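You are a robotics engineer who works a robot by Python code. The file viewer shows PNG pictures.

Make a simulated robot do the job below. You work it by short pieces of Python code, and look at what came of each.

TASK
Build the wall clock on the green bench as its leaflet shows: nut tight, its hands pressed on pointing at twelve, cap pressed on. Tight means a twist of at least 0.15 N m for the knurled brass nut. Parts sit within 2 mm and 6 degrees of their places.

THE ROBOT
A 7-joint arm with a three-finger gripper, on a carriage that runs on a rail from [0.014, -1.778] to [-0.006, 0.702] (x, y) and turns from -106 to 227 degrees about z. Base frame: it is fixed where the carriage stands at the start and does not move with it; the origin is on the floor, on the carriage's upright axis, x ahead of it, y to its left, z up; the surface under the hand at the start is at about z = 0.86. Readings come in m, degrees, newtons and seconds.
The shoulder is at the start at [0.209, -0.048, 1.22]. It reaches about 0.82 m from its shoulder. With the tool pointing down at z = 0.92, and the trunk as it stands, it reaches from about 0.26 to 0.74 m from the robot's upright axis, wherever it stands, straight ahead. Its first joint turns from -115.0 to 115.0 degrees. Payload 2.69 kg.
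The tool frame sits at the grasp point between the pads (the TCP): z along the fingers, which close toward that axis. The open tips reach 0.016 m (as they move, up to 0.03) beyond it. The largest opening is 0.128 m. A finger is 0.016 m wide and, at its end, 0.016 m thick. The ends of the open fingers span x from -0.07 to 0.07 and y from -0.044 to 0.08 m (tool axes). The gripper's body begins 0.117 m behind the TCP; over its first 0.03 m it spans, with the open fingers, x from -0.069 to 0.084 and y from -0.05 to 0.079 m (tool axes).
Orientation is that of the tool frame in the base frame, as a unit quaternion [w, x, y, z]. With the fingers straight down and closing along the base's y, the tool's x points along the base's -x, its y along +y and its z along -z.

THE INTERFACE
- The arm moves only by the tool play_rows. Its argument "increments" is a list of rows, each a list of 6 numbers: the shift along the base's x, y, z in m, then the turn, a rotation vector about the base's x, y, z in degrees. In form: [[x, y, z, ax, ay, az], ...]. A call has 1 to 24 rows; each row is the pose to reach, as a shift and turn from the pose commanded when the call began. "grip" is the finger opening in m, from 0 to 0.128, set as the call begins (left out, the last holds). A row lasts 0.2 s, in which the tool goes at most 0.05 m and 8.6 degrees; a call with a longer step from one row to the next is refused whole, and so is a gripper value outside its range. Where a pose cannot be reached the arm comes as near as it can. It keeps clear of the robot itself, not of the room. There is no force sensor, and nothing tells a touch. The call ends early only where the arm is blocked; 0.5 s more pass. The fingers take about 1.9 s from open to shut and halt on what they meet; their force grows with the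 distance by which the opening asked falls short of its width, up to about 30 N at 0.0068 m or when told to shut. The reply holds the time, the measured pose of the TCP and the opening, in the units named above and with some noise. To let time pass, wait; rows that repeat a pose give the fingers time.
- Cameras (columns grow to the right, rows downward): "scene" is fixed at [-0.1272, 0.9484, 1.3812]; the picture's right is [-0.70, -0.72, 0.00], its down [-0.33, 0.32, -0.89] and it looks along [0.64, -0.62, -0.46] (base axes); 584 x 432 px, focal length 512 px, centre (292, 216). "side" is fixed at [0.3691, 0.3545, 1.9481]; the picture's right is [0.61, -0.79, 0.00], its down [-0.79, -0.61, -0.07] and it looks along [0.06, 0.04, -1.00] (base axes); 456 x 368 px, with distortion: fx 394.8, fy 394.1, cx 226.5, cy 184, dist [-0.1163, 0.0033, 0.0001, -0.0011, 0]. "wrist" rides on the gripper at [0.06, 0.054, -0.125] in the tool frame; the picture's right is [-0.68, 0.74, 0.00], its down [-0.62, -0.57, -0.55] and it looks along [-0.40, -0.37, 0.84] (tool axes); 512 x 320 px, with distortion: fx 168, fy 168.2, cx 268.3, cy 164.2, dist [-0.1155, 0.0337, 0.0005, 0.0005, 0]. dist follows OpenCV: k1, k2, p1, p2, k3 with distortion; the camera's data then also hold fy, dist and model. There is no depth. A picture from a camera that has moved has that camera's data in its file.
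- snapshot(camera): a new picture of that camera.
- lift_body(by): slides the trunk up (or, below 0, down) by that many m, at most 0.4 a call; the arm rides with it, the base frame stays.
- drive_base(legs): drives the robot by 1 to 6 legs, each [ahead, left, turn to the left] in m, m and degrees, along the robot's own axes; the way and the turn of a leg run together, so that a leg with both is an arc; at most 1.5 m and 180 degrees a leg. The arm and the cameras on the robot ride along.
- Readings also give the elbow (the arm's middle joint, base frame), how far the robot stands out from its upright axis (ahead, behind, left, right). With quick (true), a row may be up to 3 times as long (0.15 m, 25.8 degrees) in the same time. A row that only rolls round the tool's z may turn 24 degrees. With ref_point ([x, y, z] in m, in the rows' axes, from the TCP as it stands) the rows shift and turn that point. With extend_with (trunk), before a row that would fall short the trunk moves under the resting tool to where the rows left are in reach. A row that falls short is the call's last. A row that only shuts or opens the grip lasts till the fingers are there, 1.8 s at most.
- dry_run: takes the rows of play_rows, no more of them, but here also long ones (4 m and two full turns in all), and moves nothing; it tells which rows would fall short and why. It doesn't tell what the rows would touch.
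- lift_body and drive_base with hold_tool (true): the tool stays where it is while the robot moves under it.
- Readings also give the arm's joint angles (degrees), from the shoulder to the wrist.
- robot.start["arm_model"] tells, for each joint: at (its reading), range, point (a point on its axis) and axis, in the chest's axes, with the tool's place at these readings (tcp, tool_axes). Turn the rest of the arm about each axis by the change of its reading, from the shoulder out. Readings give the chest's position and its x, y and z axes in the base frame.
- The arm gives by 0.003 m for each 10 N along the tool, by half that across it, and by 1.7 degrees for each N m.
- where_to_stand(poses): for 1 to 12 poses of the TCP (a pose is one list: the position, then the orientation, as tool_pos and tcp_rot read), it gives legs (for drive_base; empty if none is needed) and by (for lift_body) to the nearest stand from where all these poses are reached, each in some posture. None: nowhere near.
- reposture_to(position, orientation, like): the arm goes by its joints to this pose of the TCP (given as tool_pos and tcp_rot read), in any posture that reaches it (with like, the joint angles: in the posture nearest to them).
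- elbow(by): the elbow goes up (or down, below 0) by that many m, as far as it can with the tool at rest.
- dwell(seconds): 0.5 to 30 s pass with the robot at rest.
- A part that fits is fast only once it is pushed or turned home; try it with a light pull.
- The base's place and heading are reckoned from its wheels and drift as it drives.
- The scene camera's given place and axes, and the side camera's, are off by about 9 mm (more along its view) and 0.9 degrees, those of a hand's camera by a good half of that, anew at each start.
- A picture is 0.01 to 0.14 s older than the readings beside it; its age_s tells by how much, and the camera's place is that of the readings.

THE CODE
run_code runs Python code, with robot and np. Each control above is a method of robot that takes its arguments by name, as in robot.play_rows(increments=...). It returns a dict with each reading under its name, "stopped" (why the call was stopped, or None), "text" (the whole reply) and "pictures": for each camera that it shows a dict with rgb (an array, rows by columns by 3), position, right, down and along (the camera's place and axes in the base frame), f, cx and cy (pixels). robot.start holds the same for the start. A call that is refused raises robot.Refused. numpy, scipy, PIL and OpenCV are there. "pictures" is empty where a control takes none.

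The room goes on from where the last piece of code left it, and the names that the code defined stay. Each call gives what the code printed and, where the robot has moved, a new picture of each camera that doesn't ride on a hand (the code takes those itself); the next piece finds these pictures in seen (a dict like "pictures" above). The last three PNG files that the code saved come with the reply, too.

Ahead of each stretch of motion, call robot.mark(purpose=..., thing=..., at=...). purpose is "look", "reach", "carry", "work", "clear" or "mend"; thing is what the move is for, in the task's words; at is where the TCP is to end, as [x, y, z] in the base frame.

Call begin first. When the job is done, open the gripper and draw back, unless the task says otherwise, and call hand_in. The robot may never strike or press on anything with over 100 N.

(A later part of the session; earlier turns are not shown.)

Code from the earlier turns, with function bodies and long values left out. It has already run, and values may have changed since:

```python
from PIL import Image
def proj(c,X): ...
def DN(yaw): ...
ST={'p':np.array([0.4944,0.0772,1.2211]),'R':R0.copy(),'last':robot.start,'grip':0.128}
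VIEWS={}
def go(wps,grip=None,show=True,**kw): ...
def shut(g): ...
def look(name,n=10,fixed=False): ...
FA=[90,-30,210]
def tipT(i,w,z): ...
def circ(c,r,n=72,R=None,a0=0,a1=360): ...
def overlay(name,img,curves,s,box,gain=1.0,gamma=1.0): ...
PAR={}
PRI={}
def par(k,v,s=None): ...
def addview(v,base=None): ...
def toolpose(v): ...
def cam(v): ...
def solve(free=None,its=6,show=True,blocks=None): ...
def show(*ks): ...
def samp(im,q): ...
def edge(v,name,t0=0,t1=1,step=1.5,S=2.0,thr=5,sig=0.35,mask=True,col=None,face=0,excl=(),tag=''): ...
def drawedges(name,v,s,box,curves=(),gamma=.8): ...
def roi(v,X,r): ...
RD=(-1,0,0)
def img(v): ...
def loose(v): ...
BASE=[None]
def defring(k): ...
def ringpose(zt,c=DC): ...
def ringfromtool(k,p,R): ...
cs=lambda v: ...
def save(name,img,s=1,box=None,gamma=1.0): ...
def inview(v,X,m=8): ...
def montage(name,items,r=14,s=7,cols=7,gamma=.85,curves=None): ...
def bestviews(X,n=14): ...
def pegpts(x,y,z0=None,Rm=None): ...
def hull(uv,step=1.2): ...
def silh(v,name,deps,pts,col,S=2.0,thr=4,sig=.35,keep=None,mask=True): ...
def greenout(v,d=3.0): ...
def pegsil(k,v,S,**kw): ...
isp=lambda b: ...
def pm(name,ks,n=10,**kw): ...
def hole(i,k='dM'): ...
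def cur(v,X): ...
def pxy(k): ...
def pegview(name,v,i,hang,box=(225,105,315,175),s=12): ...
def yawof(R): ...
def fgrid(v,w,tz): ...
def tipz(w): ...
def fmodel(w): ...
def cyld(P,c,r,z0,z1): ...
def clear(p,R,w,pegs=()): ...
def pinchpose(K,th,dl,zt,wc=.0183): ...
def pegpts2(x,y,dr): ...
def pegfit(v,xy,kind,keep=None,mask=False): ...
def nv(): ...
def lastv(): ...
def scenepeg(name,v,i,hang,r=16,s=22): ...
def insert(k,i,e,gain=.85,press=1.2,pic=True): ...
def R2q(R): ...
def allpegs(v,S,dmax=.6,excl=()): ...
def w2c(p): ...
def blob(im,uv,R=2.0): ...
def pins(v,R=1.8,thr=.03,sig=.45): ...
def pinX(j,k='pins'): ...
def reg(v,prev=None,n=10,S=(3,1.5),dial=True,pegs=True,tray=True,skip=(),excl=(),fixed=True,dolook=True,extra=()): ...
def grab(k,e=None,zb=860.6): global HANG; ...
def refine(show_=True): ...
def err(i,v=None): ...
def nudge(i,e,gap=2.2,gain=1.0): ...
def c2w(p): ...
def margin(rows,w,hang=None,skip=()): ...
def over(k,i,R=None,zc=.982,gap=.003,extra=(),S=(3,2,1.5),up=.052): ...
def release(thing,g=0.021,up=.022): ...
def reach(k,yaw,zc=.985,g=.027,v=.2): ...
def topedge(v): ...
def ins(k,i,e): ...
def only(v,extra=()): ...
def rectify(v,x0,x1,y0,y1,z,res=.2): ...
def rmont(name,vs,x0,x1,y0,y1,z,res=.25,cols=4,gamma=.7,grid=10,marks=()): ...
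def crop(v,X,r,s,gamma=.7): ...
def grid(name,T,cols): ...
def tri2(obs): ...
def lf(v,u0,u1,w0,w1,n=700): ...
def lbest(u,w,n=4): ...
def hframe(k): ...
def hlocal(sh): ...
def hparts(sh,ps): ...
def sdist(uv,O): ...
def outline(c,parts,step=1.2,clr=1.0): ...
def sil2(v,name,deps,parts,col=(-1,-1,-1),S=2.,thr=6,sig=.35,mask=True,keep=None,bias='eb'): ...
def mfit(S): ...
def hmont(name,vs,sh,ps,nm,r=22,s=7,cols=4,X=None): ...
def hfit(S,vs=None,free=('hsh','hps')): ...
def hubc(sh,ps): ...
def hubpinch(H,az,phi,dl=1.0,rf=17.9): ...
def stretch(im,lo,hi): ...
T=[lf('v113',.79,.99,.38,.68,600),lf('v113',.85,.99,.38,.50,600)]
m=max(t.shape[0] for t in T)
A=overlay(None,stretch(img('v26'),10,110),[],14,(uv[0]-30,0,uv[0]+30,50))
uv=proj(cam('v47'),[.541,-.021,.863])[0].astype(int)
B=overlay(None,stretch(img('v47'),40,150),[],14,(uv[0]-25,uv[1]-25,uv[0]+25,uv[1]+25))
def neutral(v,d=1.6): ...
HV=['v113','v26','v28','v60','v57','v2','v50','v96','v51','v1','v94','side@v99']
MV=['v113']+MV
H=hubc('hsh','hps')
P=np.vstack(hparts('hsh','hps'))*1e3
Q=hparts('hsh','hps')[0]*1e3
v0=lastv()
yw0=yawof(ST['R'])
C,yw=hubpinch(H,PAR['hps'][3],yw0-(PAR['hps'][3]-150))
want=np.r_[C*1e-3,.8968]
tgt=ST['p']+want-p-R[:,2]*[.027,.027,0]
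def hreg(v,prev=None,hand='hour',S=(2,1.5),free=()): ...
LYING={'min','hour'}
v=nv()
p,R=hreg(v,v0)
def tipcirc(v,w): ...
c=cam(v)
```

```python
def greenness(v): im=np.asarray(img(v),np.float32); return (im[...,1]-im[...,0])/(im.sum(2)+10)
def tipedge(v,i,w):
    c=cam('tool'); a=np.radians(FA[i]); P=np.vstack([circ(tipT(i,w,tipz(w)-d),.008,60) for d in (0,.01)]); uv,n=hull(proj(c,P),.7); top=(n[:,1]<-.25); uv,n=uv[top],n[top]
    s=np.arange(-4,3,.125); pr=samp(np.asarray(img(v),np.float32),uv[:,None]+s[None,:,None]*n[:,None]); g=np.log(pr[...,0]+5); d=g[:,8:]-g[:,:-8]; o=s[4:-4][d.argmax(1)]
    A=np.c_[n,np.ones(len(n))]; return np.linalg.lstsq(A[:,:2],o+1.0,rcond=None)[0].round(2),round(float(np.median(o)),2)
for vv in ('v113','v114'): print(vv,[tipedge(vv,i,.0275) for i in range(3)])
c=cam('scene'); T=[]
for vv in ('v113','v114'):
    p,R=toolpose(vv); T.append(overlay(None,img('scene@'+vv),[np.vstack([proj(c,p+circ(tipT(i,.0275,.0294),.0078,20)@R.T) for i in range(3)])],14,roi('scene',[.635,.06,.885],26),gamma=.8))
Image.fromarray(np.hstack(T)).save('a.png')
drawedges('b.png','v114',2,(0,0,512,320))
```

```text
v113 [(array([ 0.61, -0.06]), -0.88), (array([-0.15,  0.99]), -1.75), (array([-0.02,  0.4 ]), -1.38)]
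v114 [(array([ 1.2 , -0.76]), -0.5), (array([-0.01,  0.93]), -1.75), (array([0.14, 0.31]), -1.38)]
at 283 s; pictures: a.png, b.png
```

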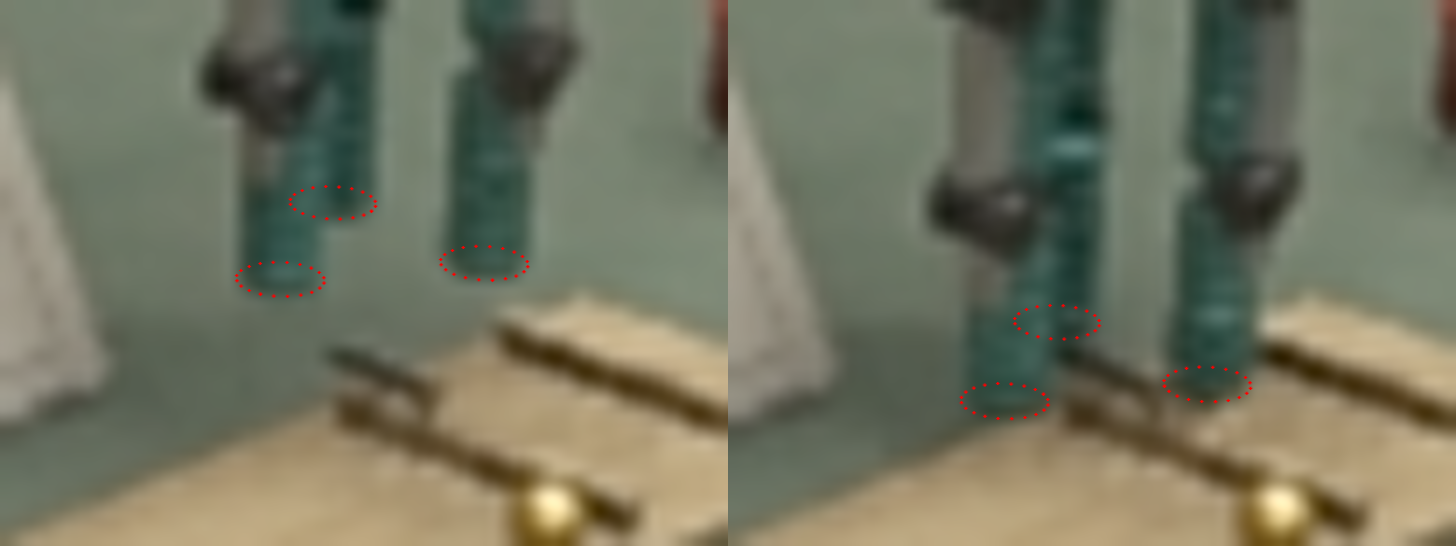

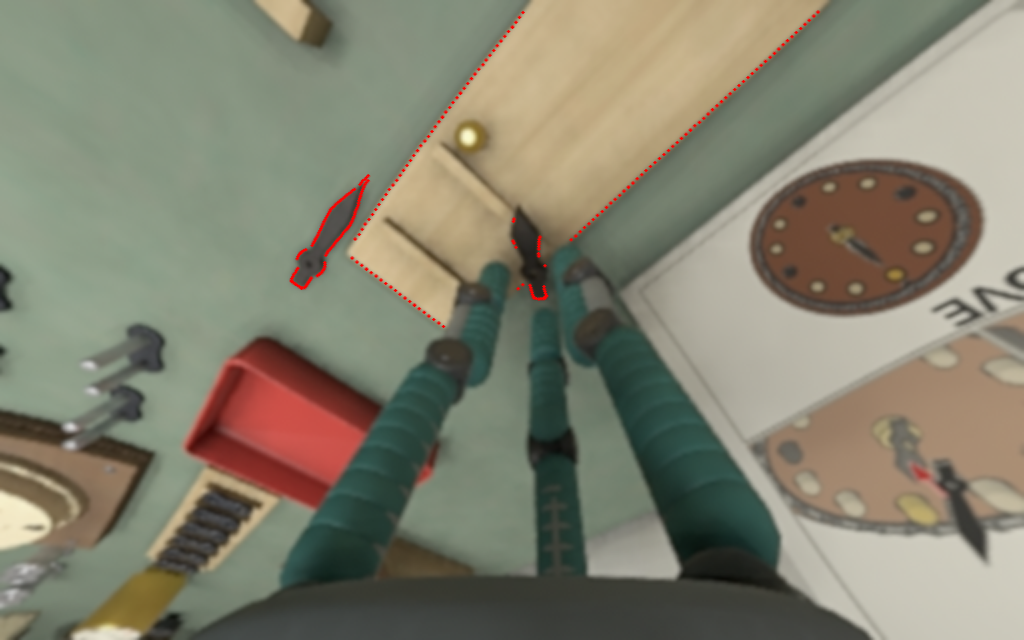

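```python
v0=lastv()
go([(ST['p']+[.0012,.0004,-.0014],None)],v=.015)
v=nv(); p,R=hreg(v,v0); print('true',(p*1e3).round(2),'want',(want*1e3).round(2)); print([tipedge(v,i,.0275) for i in range(3)])
c=cam(v); overlay('b.png',img(v),[outline(c,hparts('hsh','hps'),1.5,0)[0],tipcirc(v,.0275)],11,(225,90,315,175),gamma=.7)
```

```text
t 284.0 cmd [0.6395 0.0638 0.8959] meas-cmd mm [ 0.3 -4.5  0.7] deg [ 0.24  0.68 -0.09] w 0.0275 q [10.8, -10.2, 44.9, 84.7, -15.7, 59.7, -14.5] chest 1.1201  
dv_v115 [-2.78 -1.5   4.34 -0.17  0.29 -0.17] +- [0.08 0.13 0.19 0.08 0.09 0.04]
true [638.54  60.33 897.96] want [639.78  60.6  896.8 ]
[(array([ 1.22, -0.8 ]), -0.38), (array([-0.09,  0.91]), -1.69), (array([0.31, 0.2 ]), -1.12)]
at 284 s; pictures: scene, side, b.png
```

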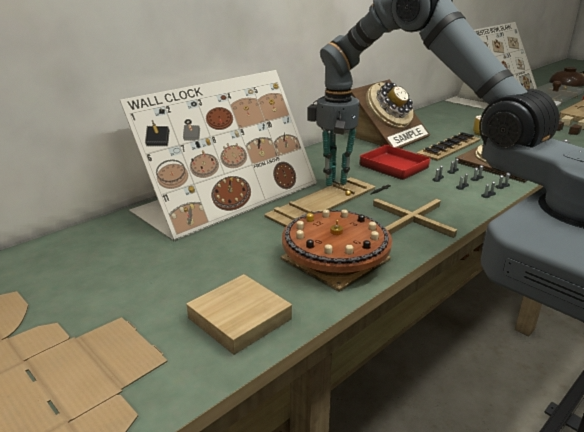

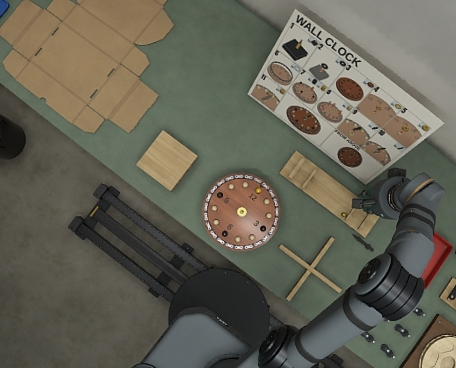

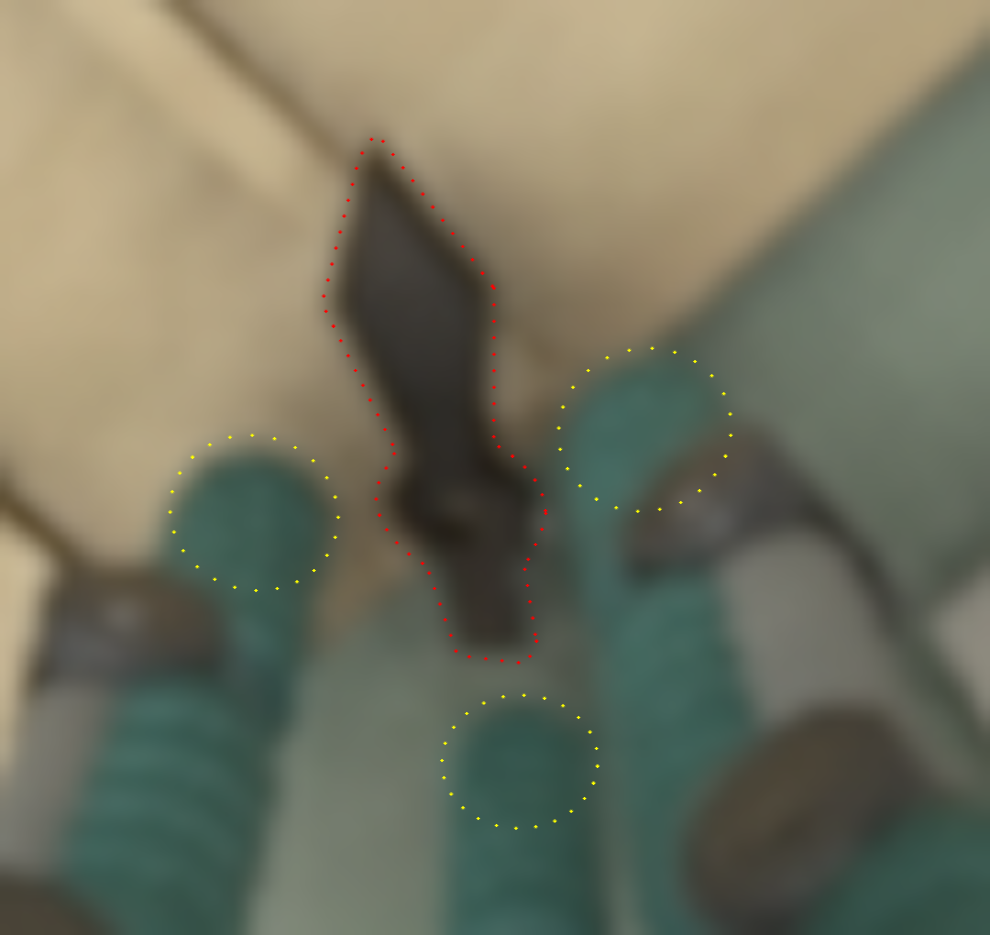

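```python
v0=lastv()
go([(ST['p']+[-.0004,-.0001,.0025],None)],v=.015)
look(v:=nv(),14,fixed=True); addview(v,BASE[0]); loose(v); PAR['dv_'+v]=PAR['dv_v113']+[0,0,.3,0,0,0]; PRI['dv_'+v]=(PAR['dv_'+v].copy(),np.array([1,1,1,.1,.1,.1]))
for s in (2,1.5):
    for i in range(4): edge(v,'tray%d'%i,.03,.97,col=RD,S=s,step=3)
    sil2(v,'min',['msh','mps'],lambda:hparts('msh','mps'),col=(-.3,-1,-.4),S=s,thr=4); only(v)
show('dv_'+v); p,R=toolpose(v); print('true',(p*1e3).round(2),'want',(want*1e3).round(2))
c=cam(v); overlay('b.png',img(v),[outline(c,hparts('hsh','hps'),1.5,0)[0],tipcirc(v,.0275)],11,(225,90,315,175),gamma=.7)
```

```text
t 284.8 cmd [0.6391 0.0637 0.8984] meas-cmd mm [ 0.2 -4.6 -0.6] deg [ 0.36  0.68 -0.09] w 0.0275 q [10.8, -10.2, 44.8, 84.7, -15.6, 59.7, -14.7] chest 1.1193  
dv_v116 [-2.22 -1.09  1.92 -0.11  0.22 -0.16] +- [0.09 0.29 0.26 0.08 0.1  0.05]
true [638.69  60.65 898.04] want [639.78  60.6  896.8 ]
at 285 s; pictures: scene, side, b.png
```

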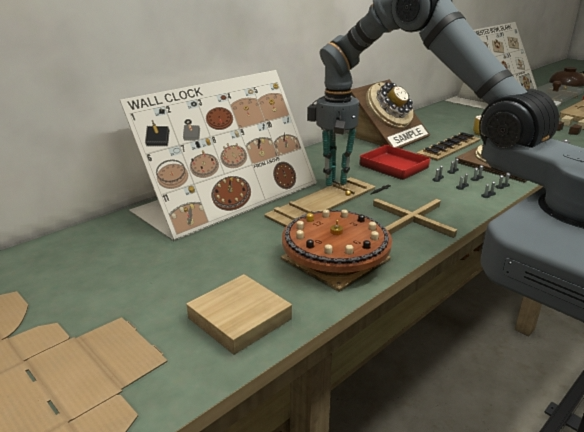

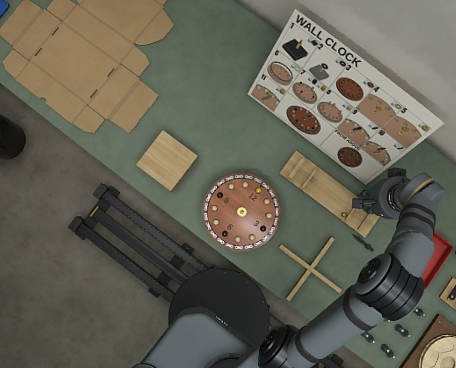

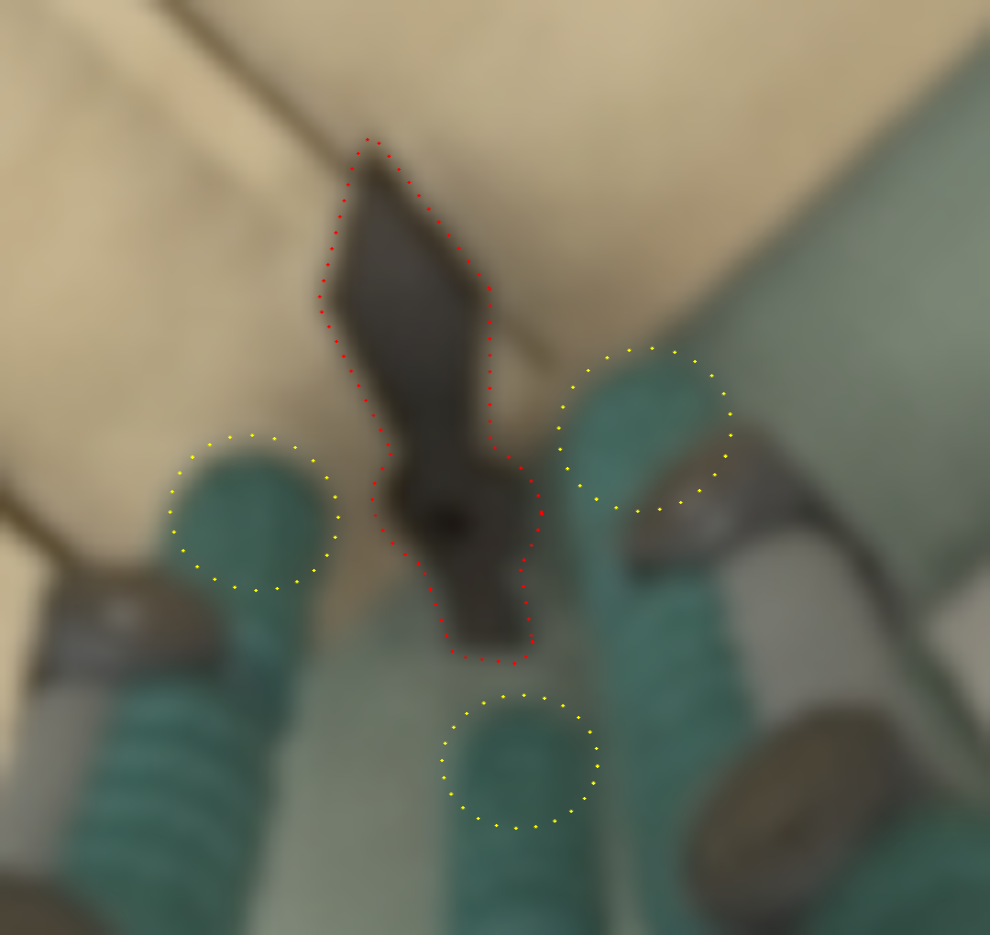

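```python
v0=lastv(); shut(0.013); LYING={'min'}
v=nv(); p,R=hreg(v,v0); w=ST['last']['width']; print('true',(p*1e3).round(2))
c=cam(v); overlay('b.png',img(v),[outline(c,hparts('hsh','hps'),1.5,0)[0],tipcirc(v,w)],11,(225,90,315,175),gamma=.7)
```

```text
t 285.9 cmd [0.6391 0.0637 0.8984] meas-cmd mm [ 0.2 -4.4 -0.6] deg [0.36 0.68 0.02] w 0.0198 q [10.8, -10.3, 44.8, 84.8, -15.5, 59.6, -14.7] chest 1.1194  
dv_v117 [-1.99 -0.73  1.86 -0.12  0.21 -0.15] +- [0.09 0.26 0.24 0.08 0.09 0.04]
true [638.92  61.   897.99]
at 286 s; pictures: scene, side, b.png
```

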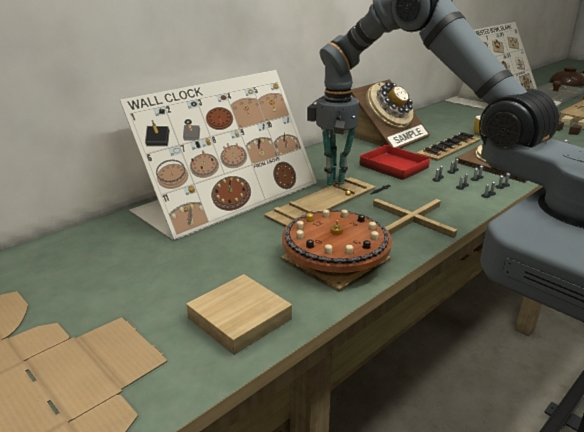

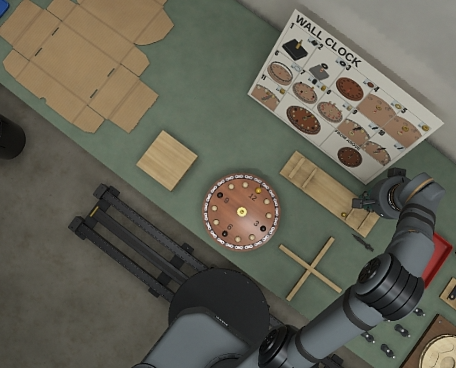

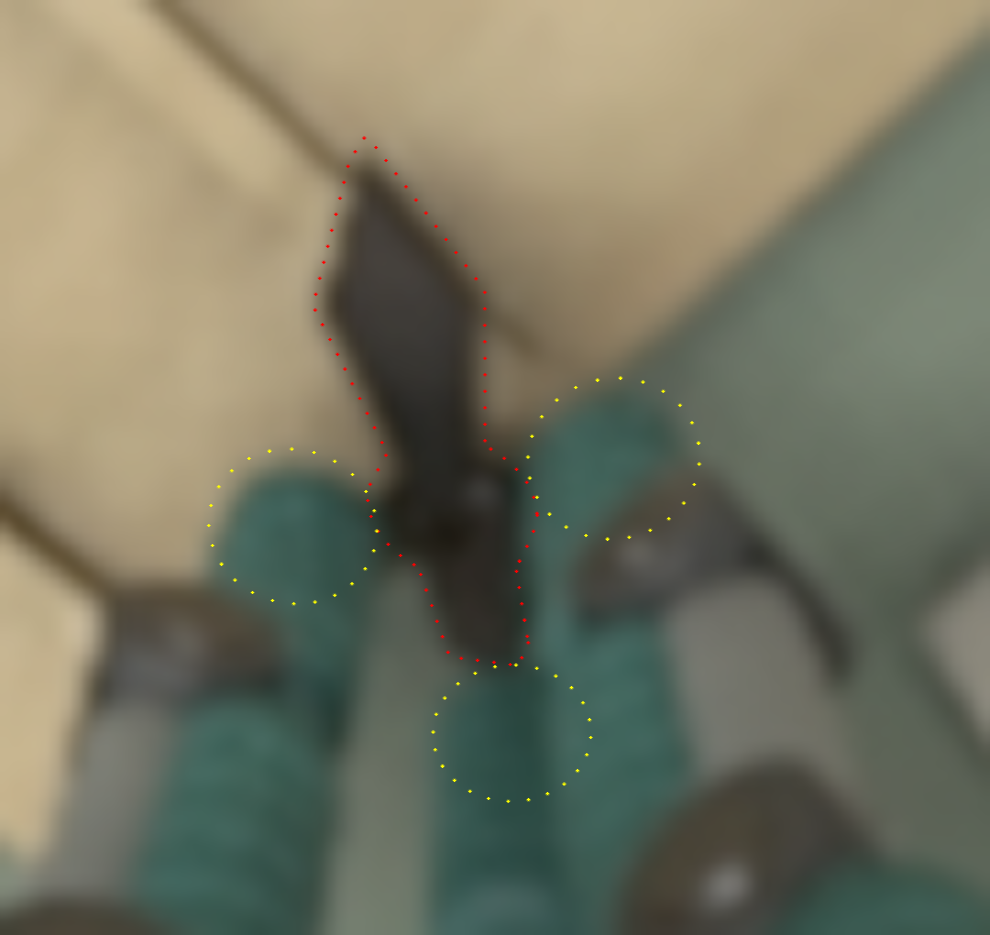

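```python
v0=lastv(); p0=ST['p'].copy()
C2,yw2=hubpinch(np.array([594,138.]),110,1.6,dl=0); print(C2,yw2)
robot.mark(purpose='carry',thing='hour hand',at=[float(x) for x in w2c([*(C2*1e-3),.899])])
go([(p0+[0,0,.016],None)],v=.035)
v=nv(); p,R=hreg(v,v0); w=ST['last']['width']; print('true',(p*1e3).round(2))
A=overlay(None,img(v0),[],9,(225,90,315,175),gamma=.7); B=overlay(None,img(v),[],9,(225,90,315,175),gamma=.7); Image.fromarray(np.hstack([A,B])).save('b.png')
save('a.png',img('scene@'+v),14,roi('scene',[.635,.06,.885],30),gamma=.8)
```

```text
[597.2947 129.6785] -38.39999999999998
t 287.0 cmd [0.6391 0.0637 0.9144] meas-cmd mm [ 1.5 -4.5 -1.3] deg [0.36 0.57 0.02] w 0.0198 q [10.8, -10.1, 43.2, 83.7, -16.5, 62.8, -15.7] chest 1.1194  
dv_v118 [-1.58 -0.86  1.37 -0.15  0.2  -0.09] +- [0.11 0.27 0.26 0.09 0.09 0.05]
true [639.3   60.8  913.49]
at 287 s; pictures: scene, side, b.png, a.png
```

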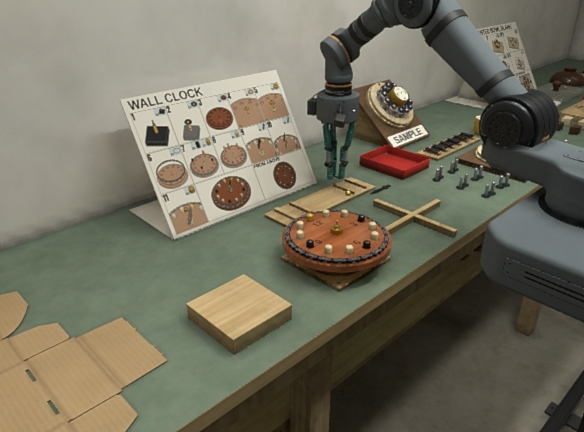

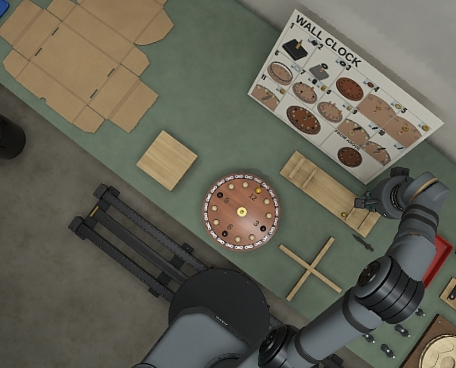

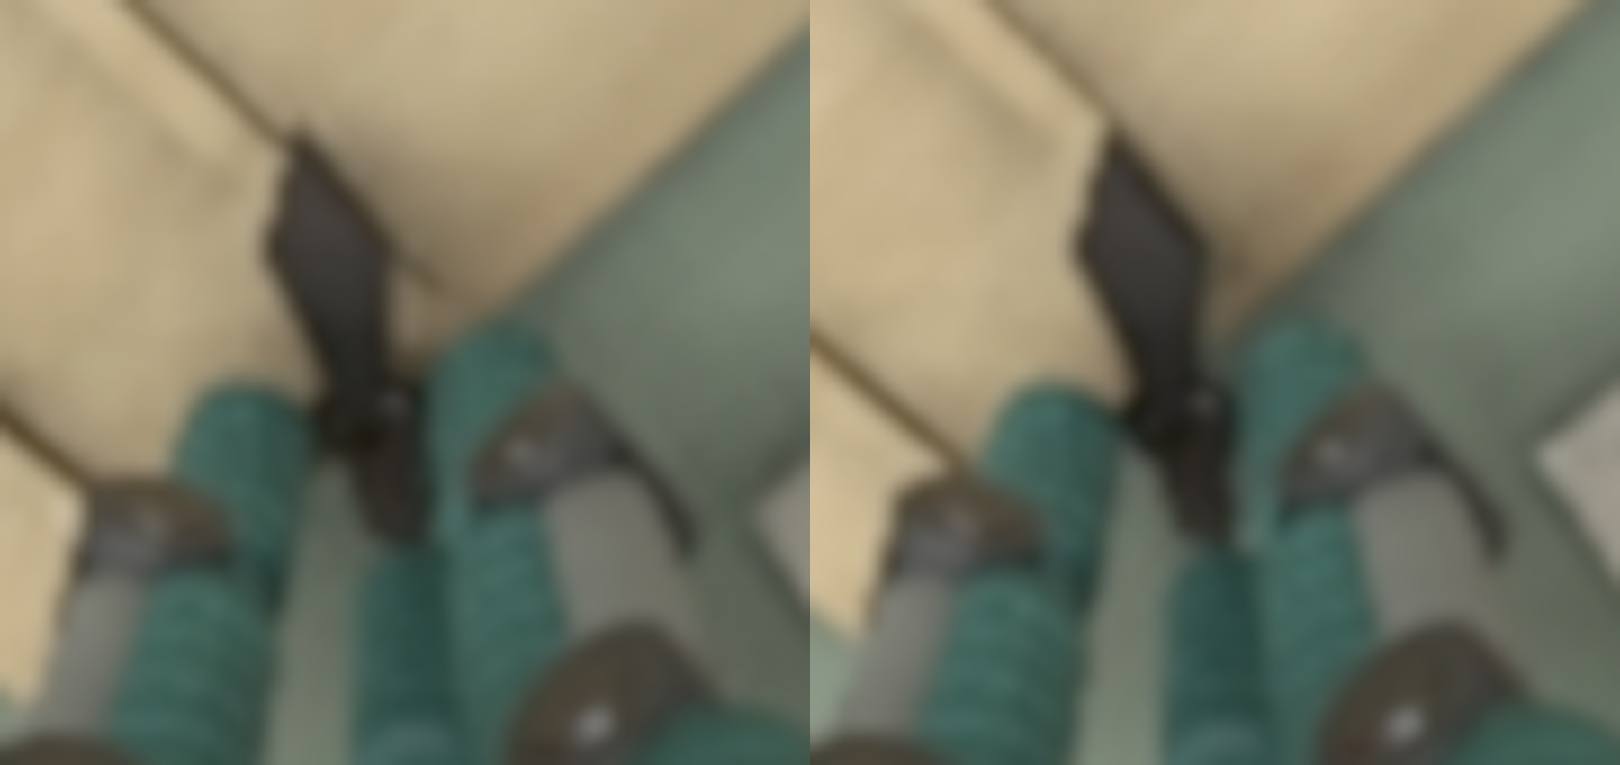

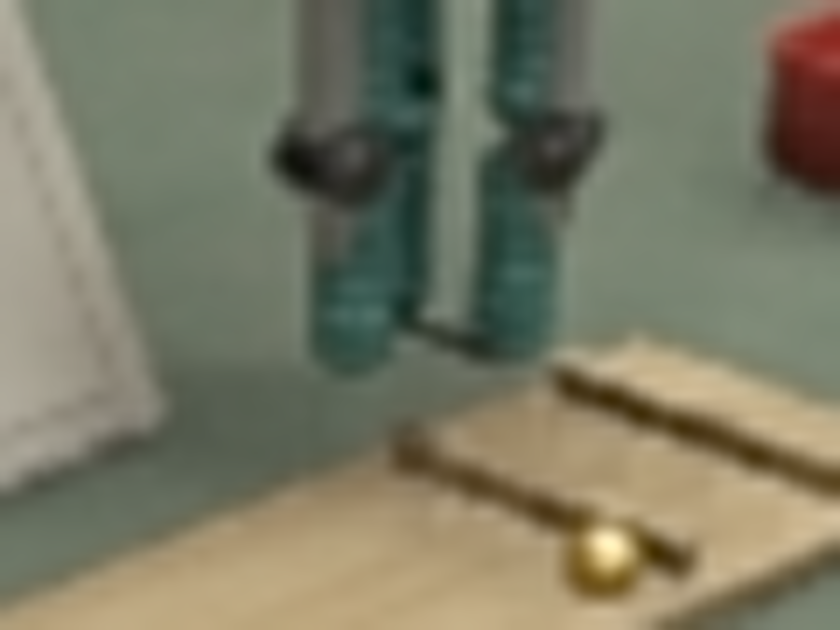

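```python
v0=lastv(); p,R=toolpose(v0); off=ST['p']-p
t=np.r_[C2*1e-3,.9012]+off; p0=ST['p'].copy()
go([(p0+(t-p0)*[.5,.5,0]+[0,0,.004],None if 0 else DN((yawof(ST['R'])+yw2)/2),.09),([t[0],t[1],p0[2]],DN(yw2),.09),(t,None,.025)],w=34)
v=nv(); look(v,12,fixed=True); addview(v,BASE[0]); loose(v); PAR['dv_'+v]=PAR['dv_'+v0].copy(); PRI['dv_'+v]=(PAR['dv_'+v]*.6,np.array([1,1,1,.17,.17,.2]))
def treg(v,S=(3,2,1.5),dial=True,free=()):
    for s in S:
        for i in range(4): edge(v,'tray%d'%i,.03,.97,col=RD,S=s,step=3)
        if 'min' in LYING: sil2(v,'min',['msh','mps'],lambda:hparts('msh','mps'),col=(-.3,-1,-.4),S=s,thr=4)
        if dial and s<2.6: pins(v,2.0)
        only(v,free)
    show('dv_'+v); return toolpose(v)
p,R=treg(v); print((p*1e3).round(2))
A=overlay(None,img(v),[],7,(225,90,315,175),gamma=.7); B=drawedges(None,v,2,(0,0,512,320))[:A.shape[0]]; Image.fromarray(np.hstack([A,B])).save('b.png')
save('a.png',img('scene@'+v),14,roi('scene',[.595,.135,.88],30),gamma=.8)
```

```text
t 289.3 cmd [0.5971 0.1326 0.9022] meas-cmd mm [ 0.8 -3.2 -1.3] deg [0.58 0.28 0.48] w 0.0198 q [1.9, -7.7, 37.0, 100.1, -12.2, 50.2, 29.8] chest 1.1194  
dv_v119 [-1.43 -0.23  1.41  0.02  0.13  0.14] +- [0.16 0.63 0.25 0.13 0.17 0.07]
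[597.16 130.18 901.49]
at 289 s; pictures: scene, side, b.png, a.png
```

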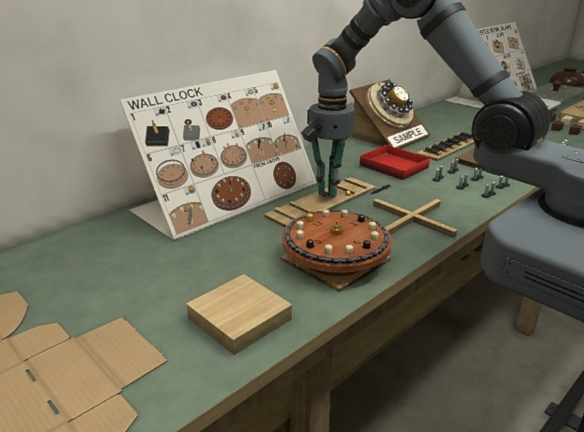

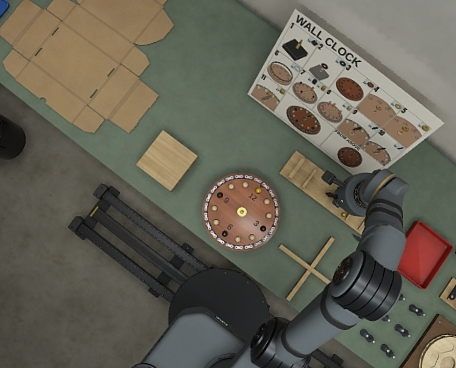

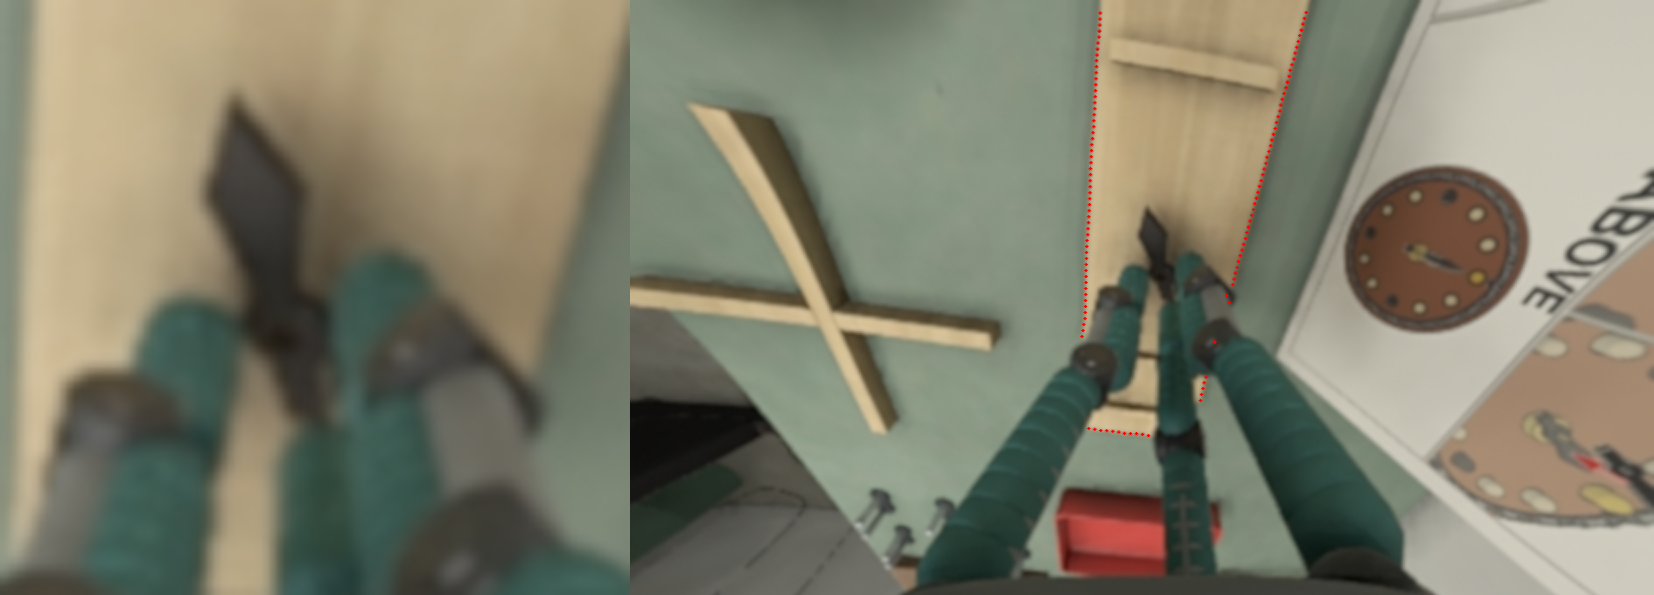

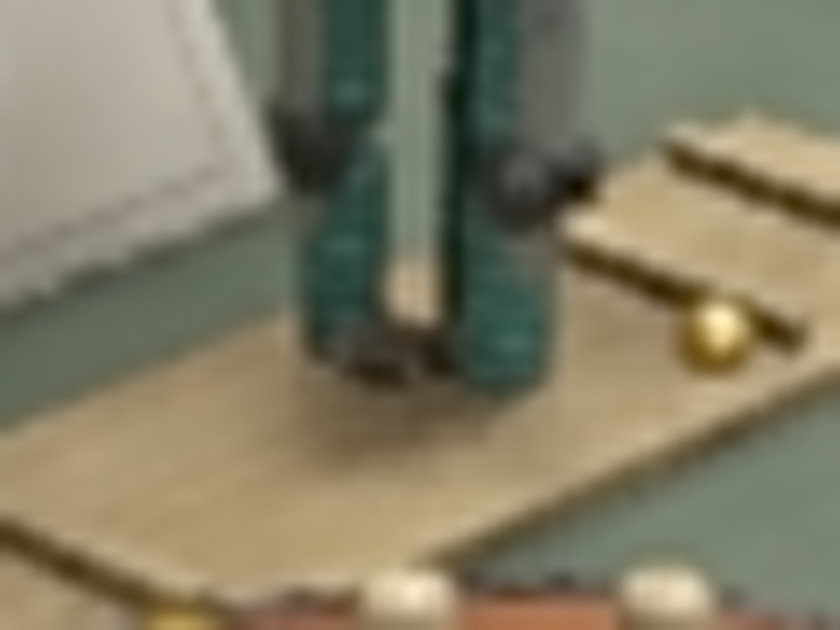

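```python
v0=lastv(); robot.mark(purpose='clear',thing='hour hand',at=[float(x) for x in ST['p']])
shut(0.028)
v=nv(); look(v,20,fixed=True); addview(v,BASE[0]); PAR['dv_'+v]=PAR['dv_'+v0].copy(); PRI['dv_'+v]=(PAR['dv_'+v].copy(),np.array([.6,.6,.6,.1,.1,.1]))
p,R=treg(v,S=(2,1.5)); print((p*1e3).round(2))
par('hp2',[594,138,866.9,110,0,0],[5,5,.2,10,.3,.3])
c=cam(v); overlay('b.png',img(v),[outline(c,hparts('hsh','hp2'),1.5,0)[0],tipcirc(v,.028)],11,(225,85,315,170),gamma=.7)
save('a.png',img('scene@'+v),14,roi('scene',[.595,.135,.88],30),gamma=.8)
```

```text
t 289.9 cmd [0.5971 0.1326 0.9022] meas-cmd mm [ 0.8 -3.2 -1.3] deg [0.58 0.28 0.48] w 0.0279 q [1.9, -7.7, 37.0, 100.1, -12.2, 50.2, 29.8] chest 1.1194  
dv_v120 [-1.3  -0.31  1.2   0.04  0.14  0.21] +- [0.1  0.42 0.21 0.08 0.1  0.05]
[597.29 130.1  901.28]
at 290 s; pictures: scene, side, b.png, a.png
```

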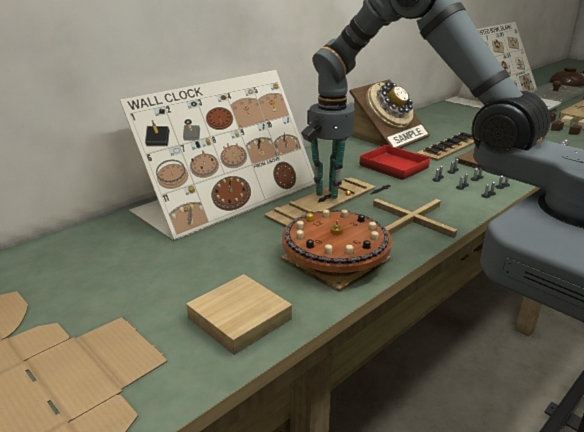

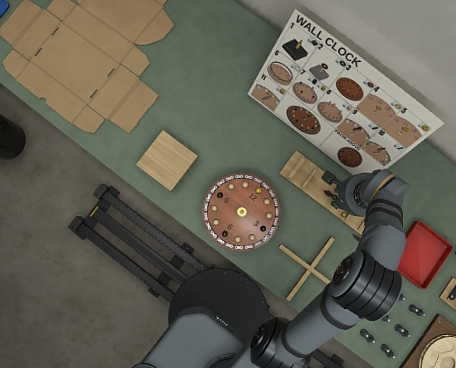

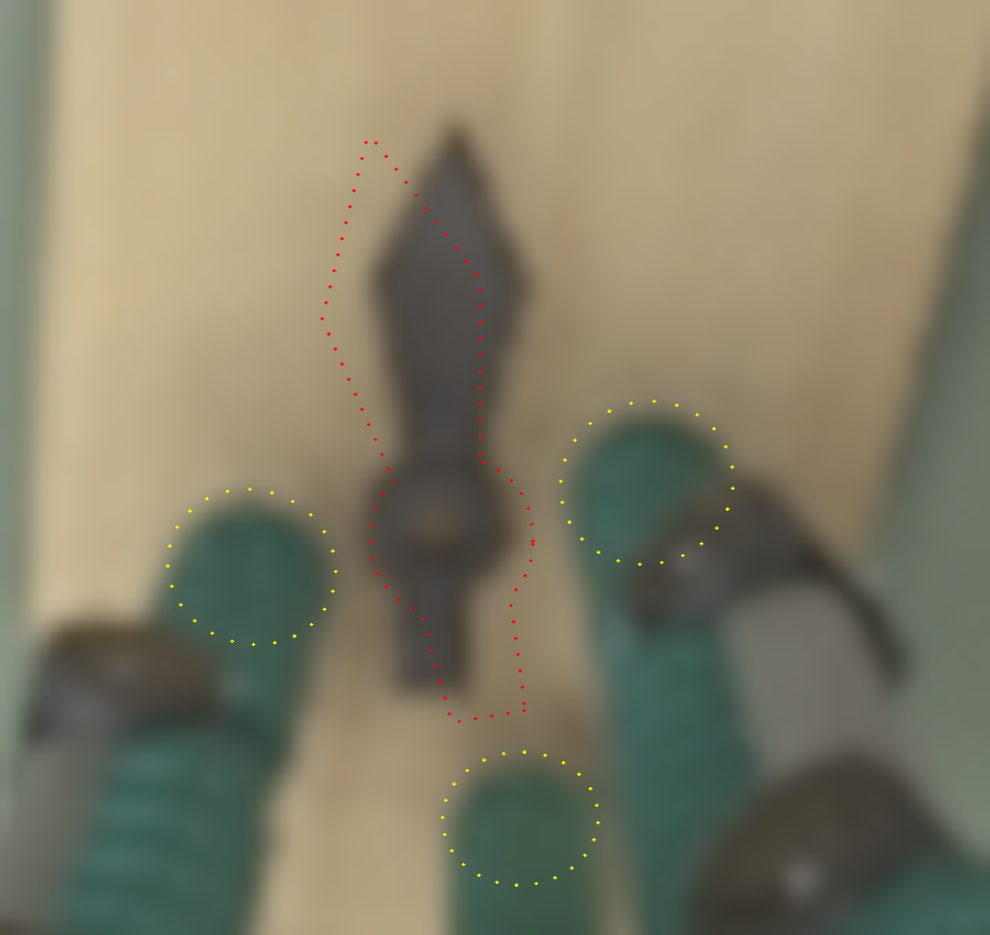

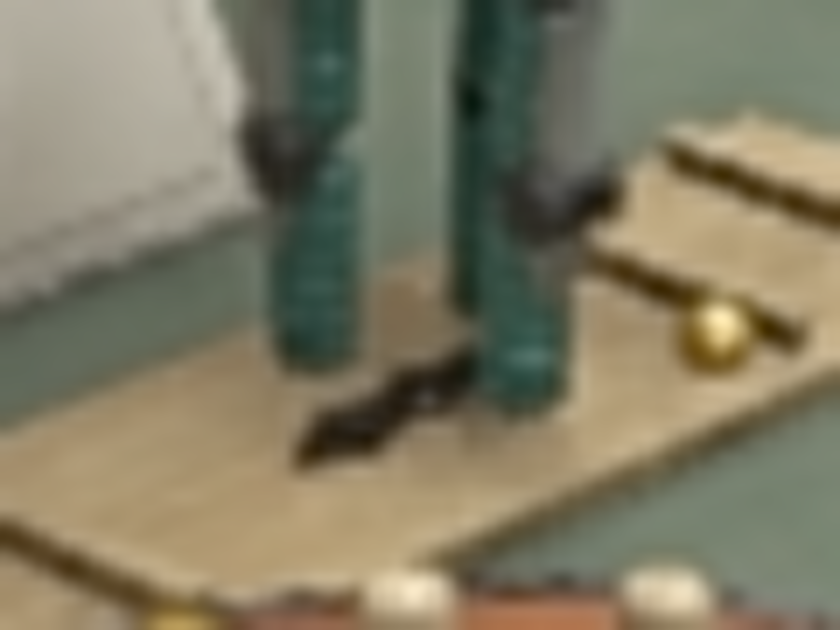

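```python
par('hp2',[593,139.5,866.9,95.5,0,0],[5,5,.05,10,.1,.1]); vH=lastv()
for S in (2.5,1.5,1.5):
    sil2(vH,'hour2',['hsh','hp2'],lambda:hparts('hsh','hp2'),col=(-1,-.8,-.4),S=S,thr=6,sig=.15,mask=False,keep=lambda P,n:samp(img(vH),(P+2.5*n)[:,None])[:,0,0]>95)
    sil2('scene@'+vH,'hour2',['hsh','hp2'],lambda:hparts('hsh','hp2'),col=(-1,-.8,-.4),S=1.5,thr=6,sig=.5,keep=lambda P,n:samp(img('scene@'+vH),(P+2*n)[:,None])[:,0,0]>95)
    solve(free=['hsh','hp2','hps'],blocks=lambda b:len(b)>2 and b[2] in('hour','hour2') and b[1] not in('v114','v115','v116'))
show('hsh','hp2','hps'); c=cam(vH); o,Rh=hframe('hp2')
overlay('b.png',stretch(img(vH),20,170),[outline(c,hparts('hsh','hp2'),1.,0)[0],proj(c,circ((o+[0,0,3])*1e-3,.0026,16)),proj(c,circ(o*1e-3,.0026,16))],18,(240,92,290,152))
print(hubpinch(o,PAR['hp2'][3],yawof(ST['R'])-(PAR['hp2'][3]-150)),toolpose(vH)[0])
```

```text
cost 133.4 n 440 it 5
cost 129.3 n 441 it 4
cost 130.4 n 441 it 4
hsh [ 7.62  3.35  3.07  0.06 38.17 23.38  7.48  3.27 18.3   3.92  4.19] +- [0.08 0.3  0.18 0.09 0.32 0.29 0.07 0.16 0.25 0.13 0.29]
hp2 [592.54 139.51 866.91  96.46   0.01   0.  ] +- [0.06 0.22 0.05 0.15 0.1  0.1 ]
hps [631.59  66.56 871.07 146.1   16.92 -23.15] +- [0.19 0.15 0.19 0.17 0.32 1.1 ]
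(array([596.1988, 130.2564]), np.float64(-38.39999999999998)) [0.5973 0.1301 0.9013]
at 290 s; pictures: b.png
```

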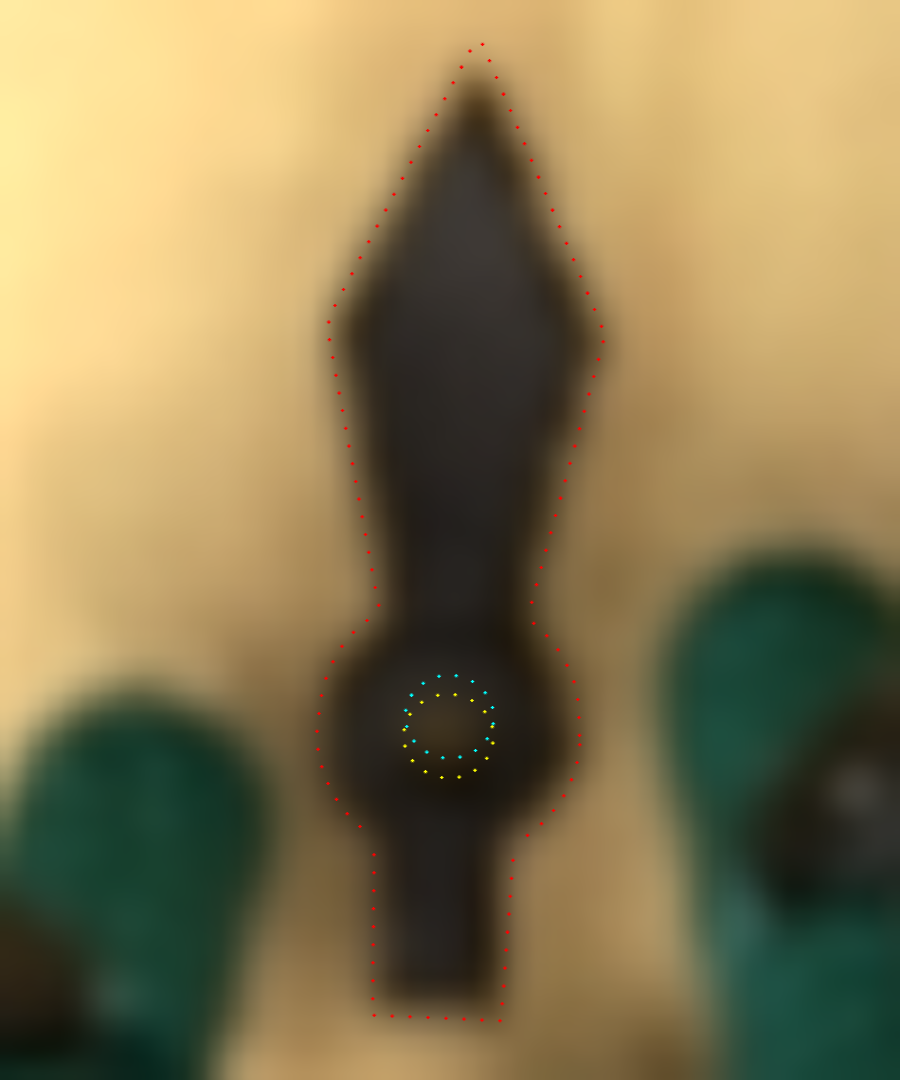

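```python
v0=lastv(); p,R=toolpose(v0); C,_=hubpinch(o,PAR['hp2'][3],yawof(ST['R'])-(PAR['hp2'][3]-150),dl=.3)
want=np.r_[C*1e-3,.8971]; d=want-p-R[:,2]*[.029,.029,0]; print(d*1e3)
robot.mark(purpose='reach',thing='hour hand',at=[float(x) for x in ST['p']+d])
go([(ST['p']+d*[1,1,.35],None),(ST['p']+d,None)],v=.012,grip=.0248)
def look2(prev,sig=.6,n=16):
    v=nv(); look(v,n,fixed=True); addview(v,BASE[0]); PAR['dv_'+v]=PAR['dv_'+prev].copy(); PRI['dv_'+v]=(PAR['dv_'+v].copy(),np.array([sig,sig,sig,.1,.1,.1])); return v
v=look2(v0,1.)
def hsil(v,S,ps='hp2',sh='hsh',nm='hour2',thr=70,**kw): return sil2(v,nm,[sh,ps],lambda:hparts(sh,ps),col=(-1,-.8,-.4),S=S,thr=6,sig=.2,mask=False,keep=lambda P,n:samp(img(v),(P+2.2*n)[:,None])[:,0,0]>thr,**kw)
for S in (2.5,1.5): hsil(v,S); p,R=treg(v,S=(S,))
print('true',(p*1e3).round(2),'want',(want*1e3).round(2))
c=cam(v); overlay('b.png',img(v),[outline(c,hparts('hsh','hp2'),1.5,0)[0],tipcirc(v,.0248)],11,(225,90,315,175),gamma=.7)
```

```text
[-1.3377  0.6497 -4.1753]
t 290.9 cmd [0.5958 0.1332 0.898 ] meas-cmd mm [ 0.8 -4.3  0.6] deg [0.55 0.17 0.23] w 0.0251 q [1.8, -7.7, 37.3, 100.5, -12.0, 49.4, 30.2] chest 1.1195  
dv_v121 [-0.92  0.05  1.95  0.04  0.17  0.21] +- [0.07 0.14 0.18 0.06 0.09 0.04]
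dv_v121 [-0.91 -0.02  1.93  0.06  0.15  0.23] +- [0.07 0.14 0.18 0.06 0.09 0.04]
true [596.35 131.06 897.84] want [595.94 130.91 897.1 ]
at 291 s; pictures: scene, side, b.png
```

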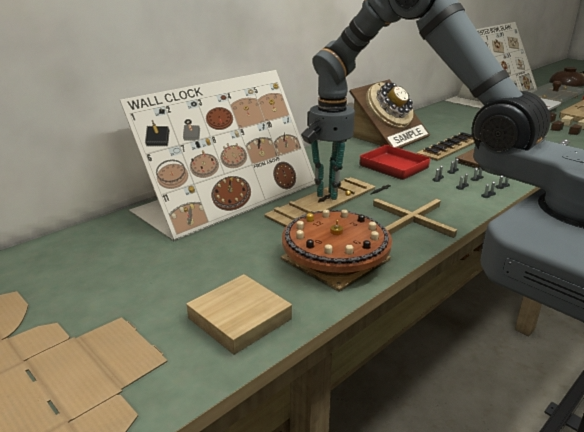

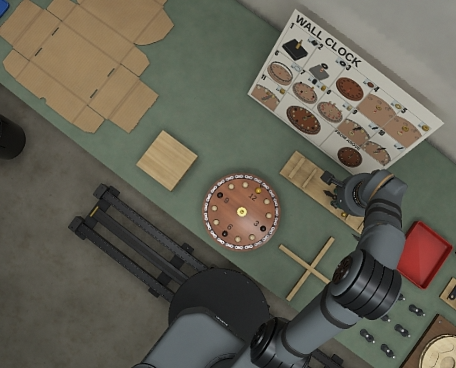

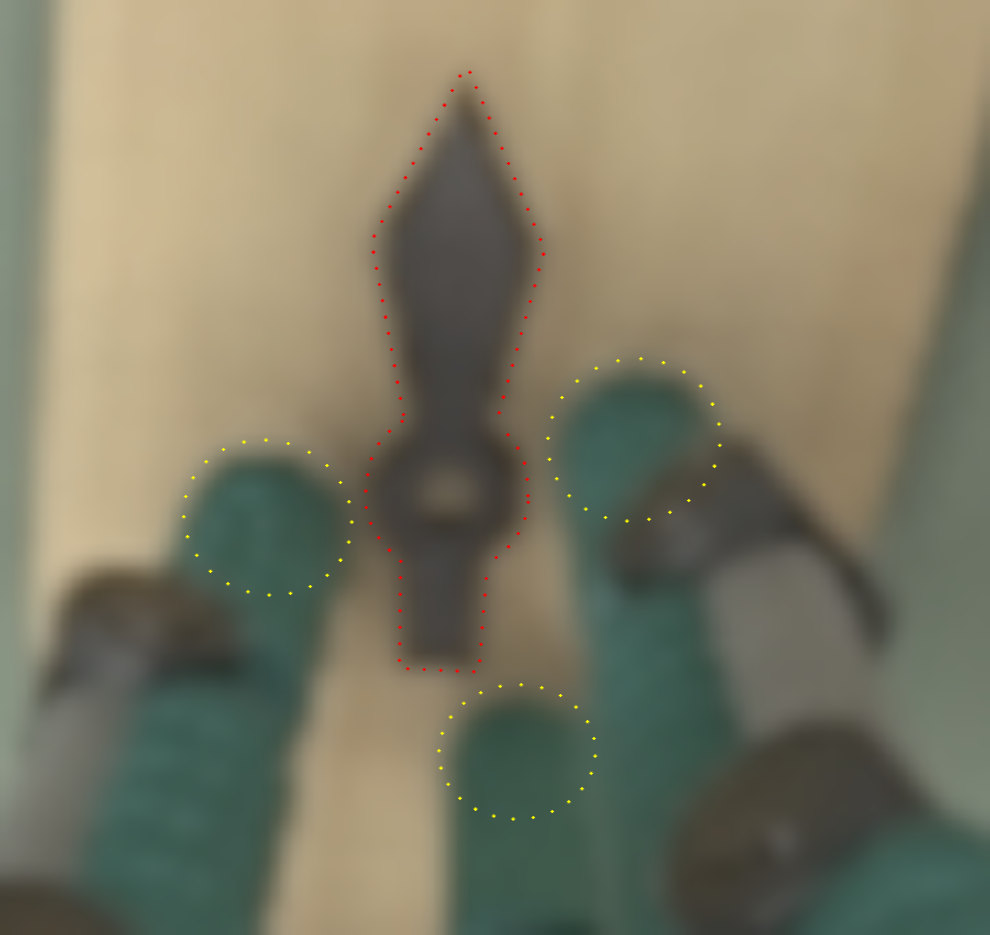

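```python
v0=lastv(); shut(0.014); vG=look2(v0); p,R=treg(vG,S=(2,1.5)); w=ST['last']['width']; print('true',(p*1e3).round(2))
A=overlay(None,img(vG),[outline(cam(vG),hparts('hsh','hp2'),1.5,0)[0]],9,(225,90,315,175),gamma=.7)
if 0.0165<w<0.022:
    robot.mark(purpose='carry',thing='hour hand',at=[.393,.322,.963])
    go([(ST['p']+[0,0,.012],None)],v=.025)
    v=look2(vG,1.); p,R=treg(v,S=(2,1.5)); print('true',(p*1e3).round(2))
    B=overlay(None,img(v),[outline(cam(vG),hparts('hsh','hp2'),1.5,0)[0]],9,(225,90,315,175),gamma=.7); Image.fromarray(np.hstack([A,B])).save('b.png')
    save('a.png',img('scene@'+v),14,roi('scene',[.595,.135,.88],30),gamma=.8)
else: Image.fromarray(A).save('b.png')
```

```text
t 292.0 cmd [0.5958 0.1332 0.898 ] meas-cmd mm [ 0.9 -3.  -0.8] deg [0.44 0.21 0.23] w 0.019 q [1.7, -7.7, 37.3, 100.7, -12.1, 49.1, 30.4] chest 1.1194  
dv_v122 [-1.17 -0.14  1.4   0.04  0.16  0.22] +- [0.1  0.42 0.2  0.08 0.1  0.05]
true [596.08 130.93 897.3 ]
t 293.1 cmd [0.5958 0.1332 0.91  ] meas-cmd mm [-0.5 -2.  -1.7] deg [0.51 0.07 0.23] w 0.019 q [1.7, -7.7, 35.7, 100.4, -12.8, 51.3, 29.9] chest 1.1194  
dv_v123 [-1.7   0.02  0.4   0.06  0.17  0.2 ] +- [0.13 0.53 0.26 0.09 0.1  0.06]
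true [595.53 131.03 908.31]
at 293 s; pictures: scene, side, b.png, a.png
```

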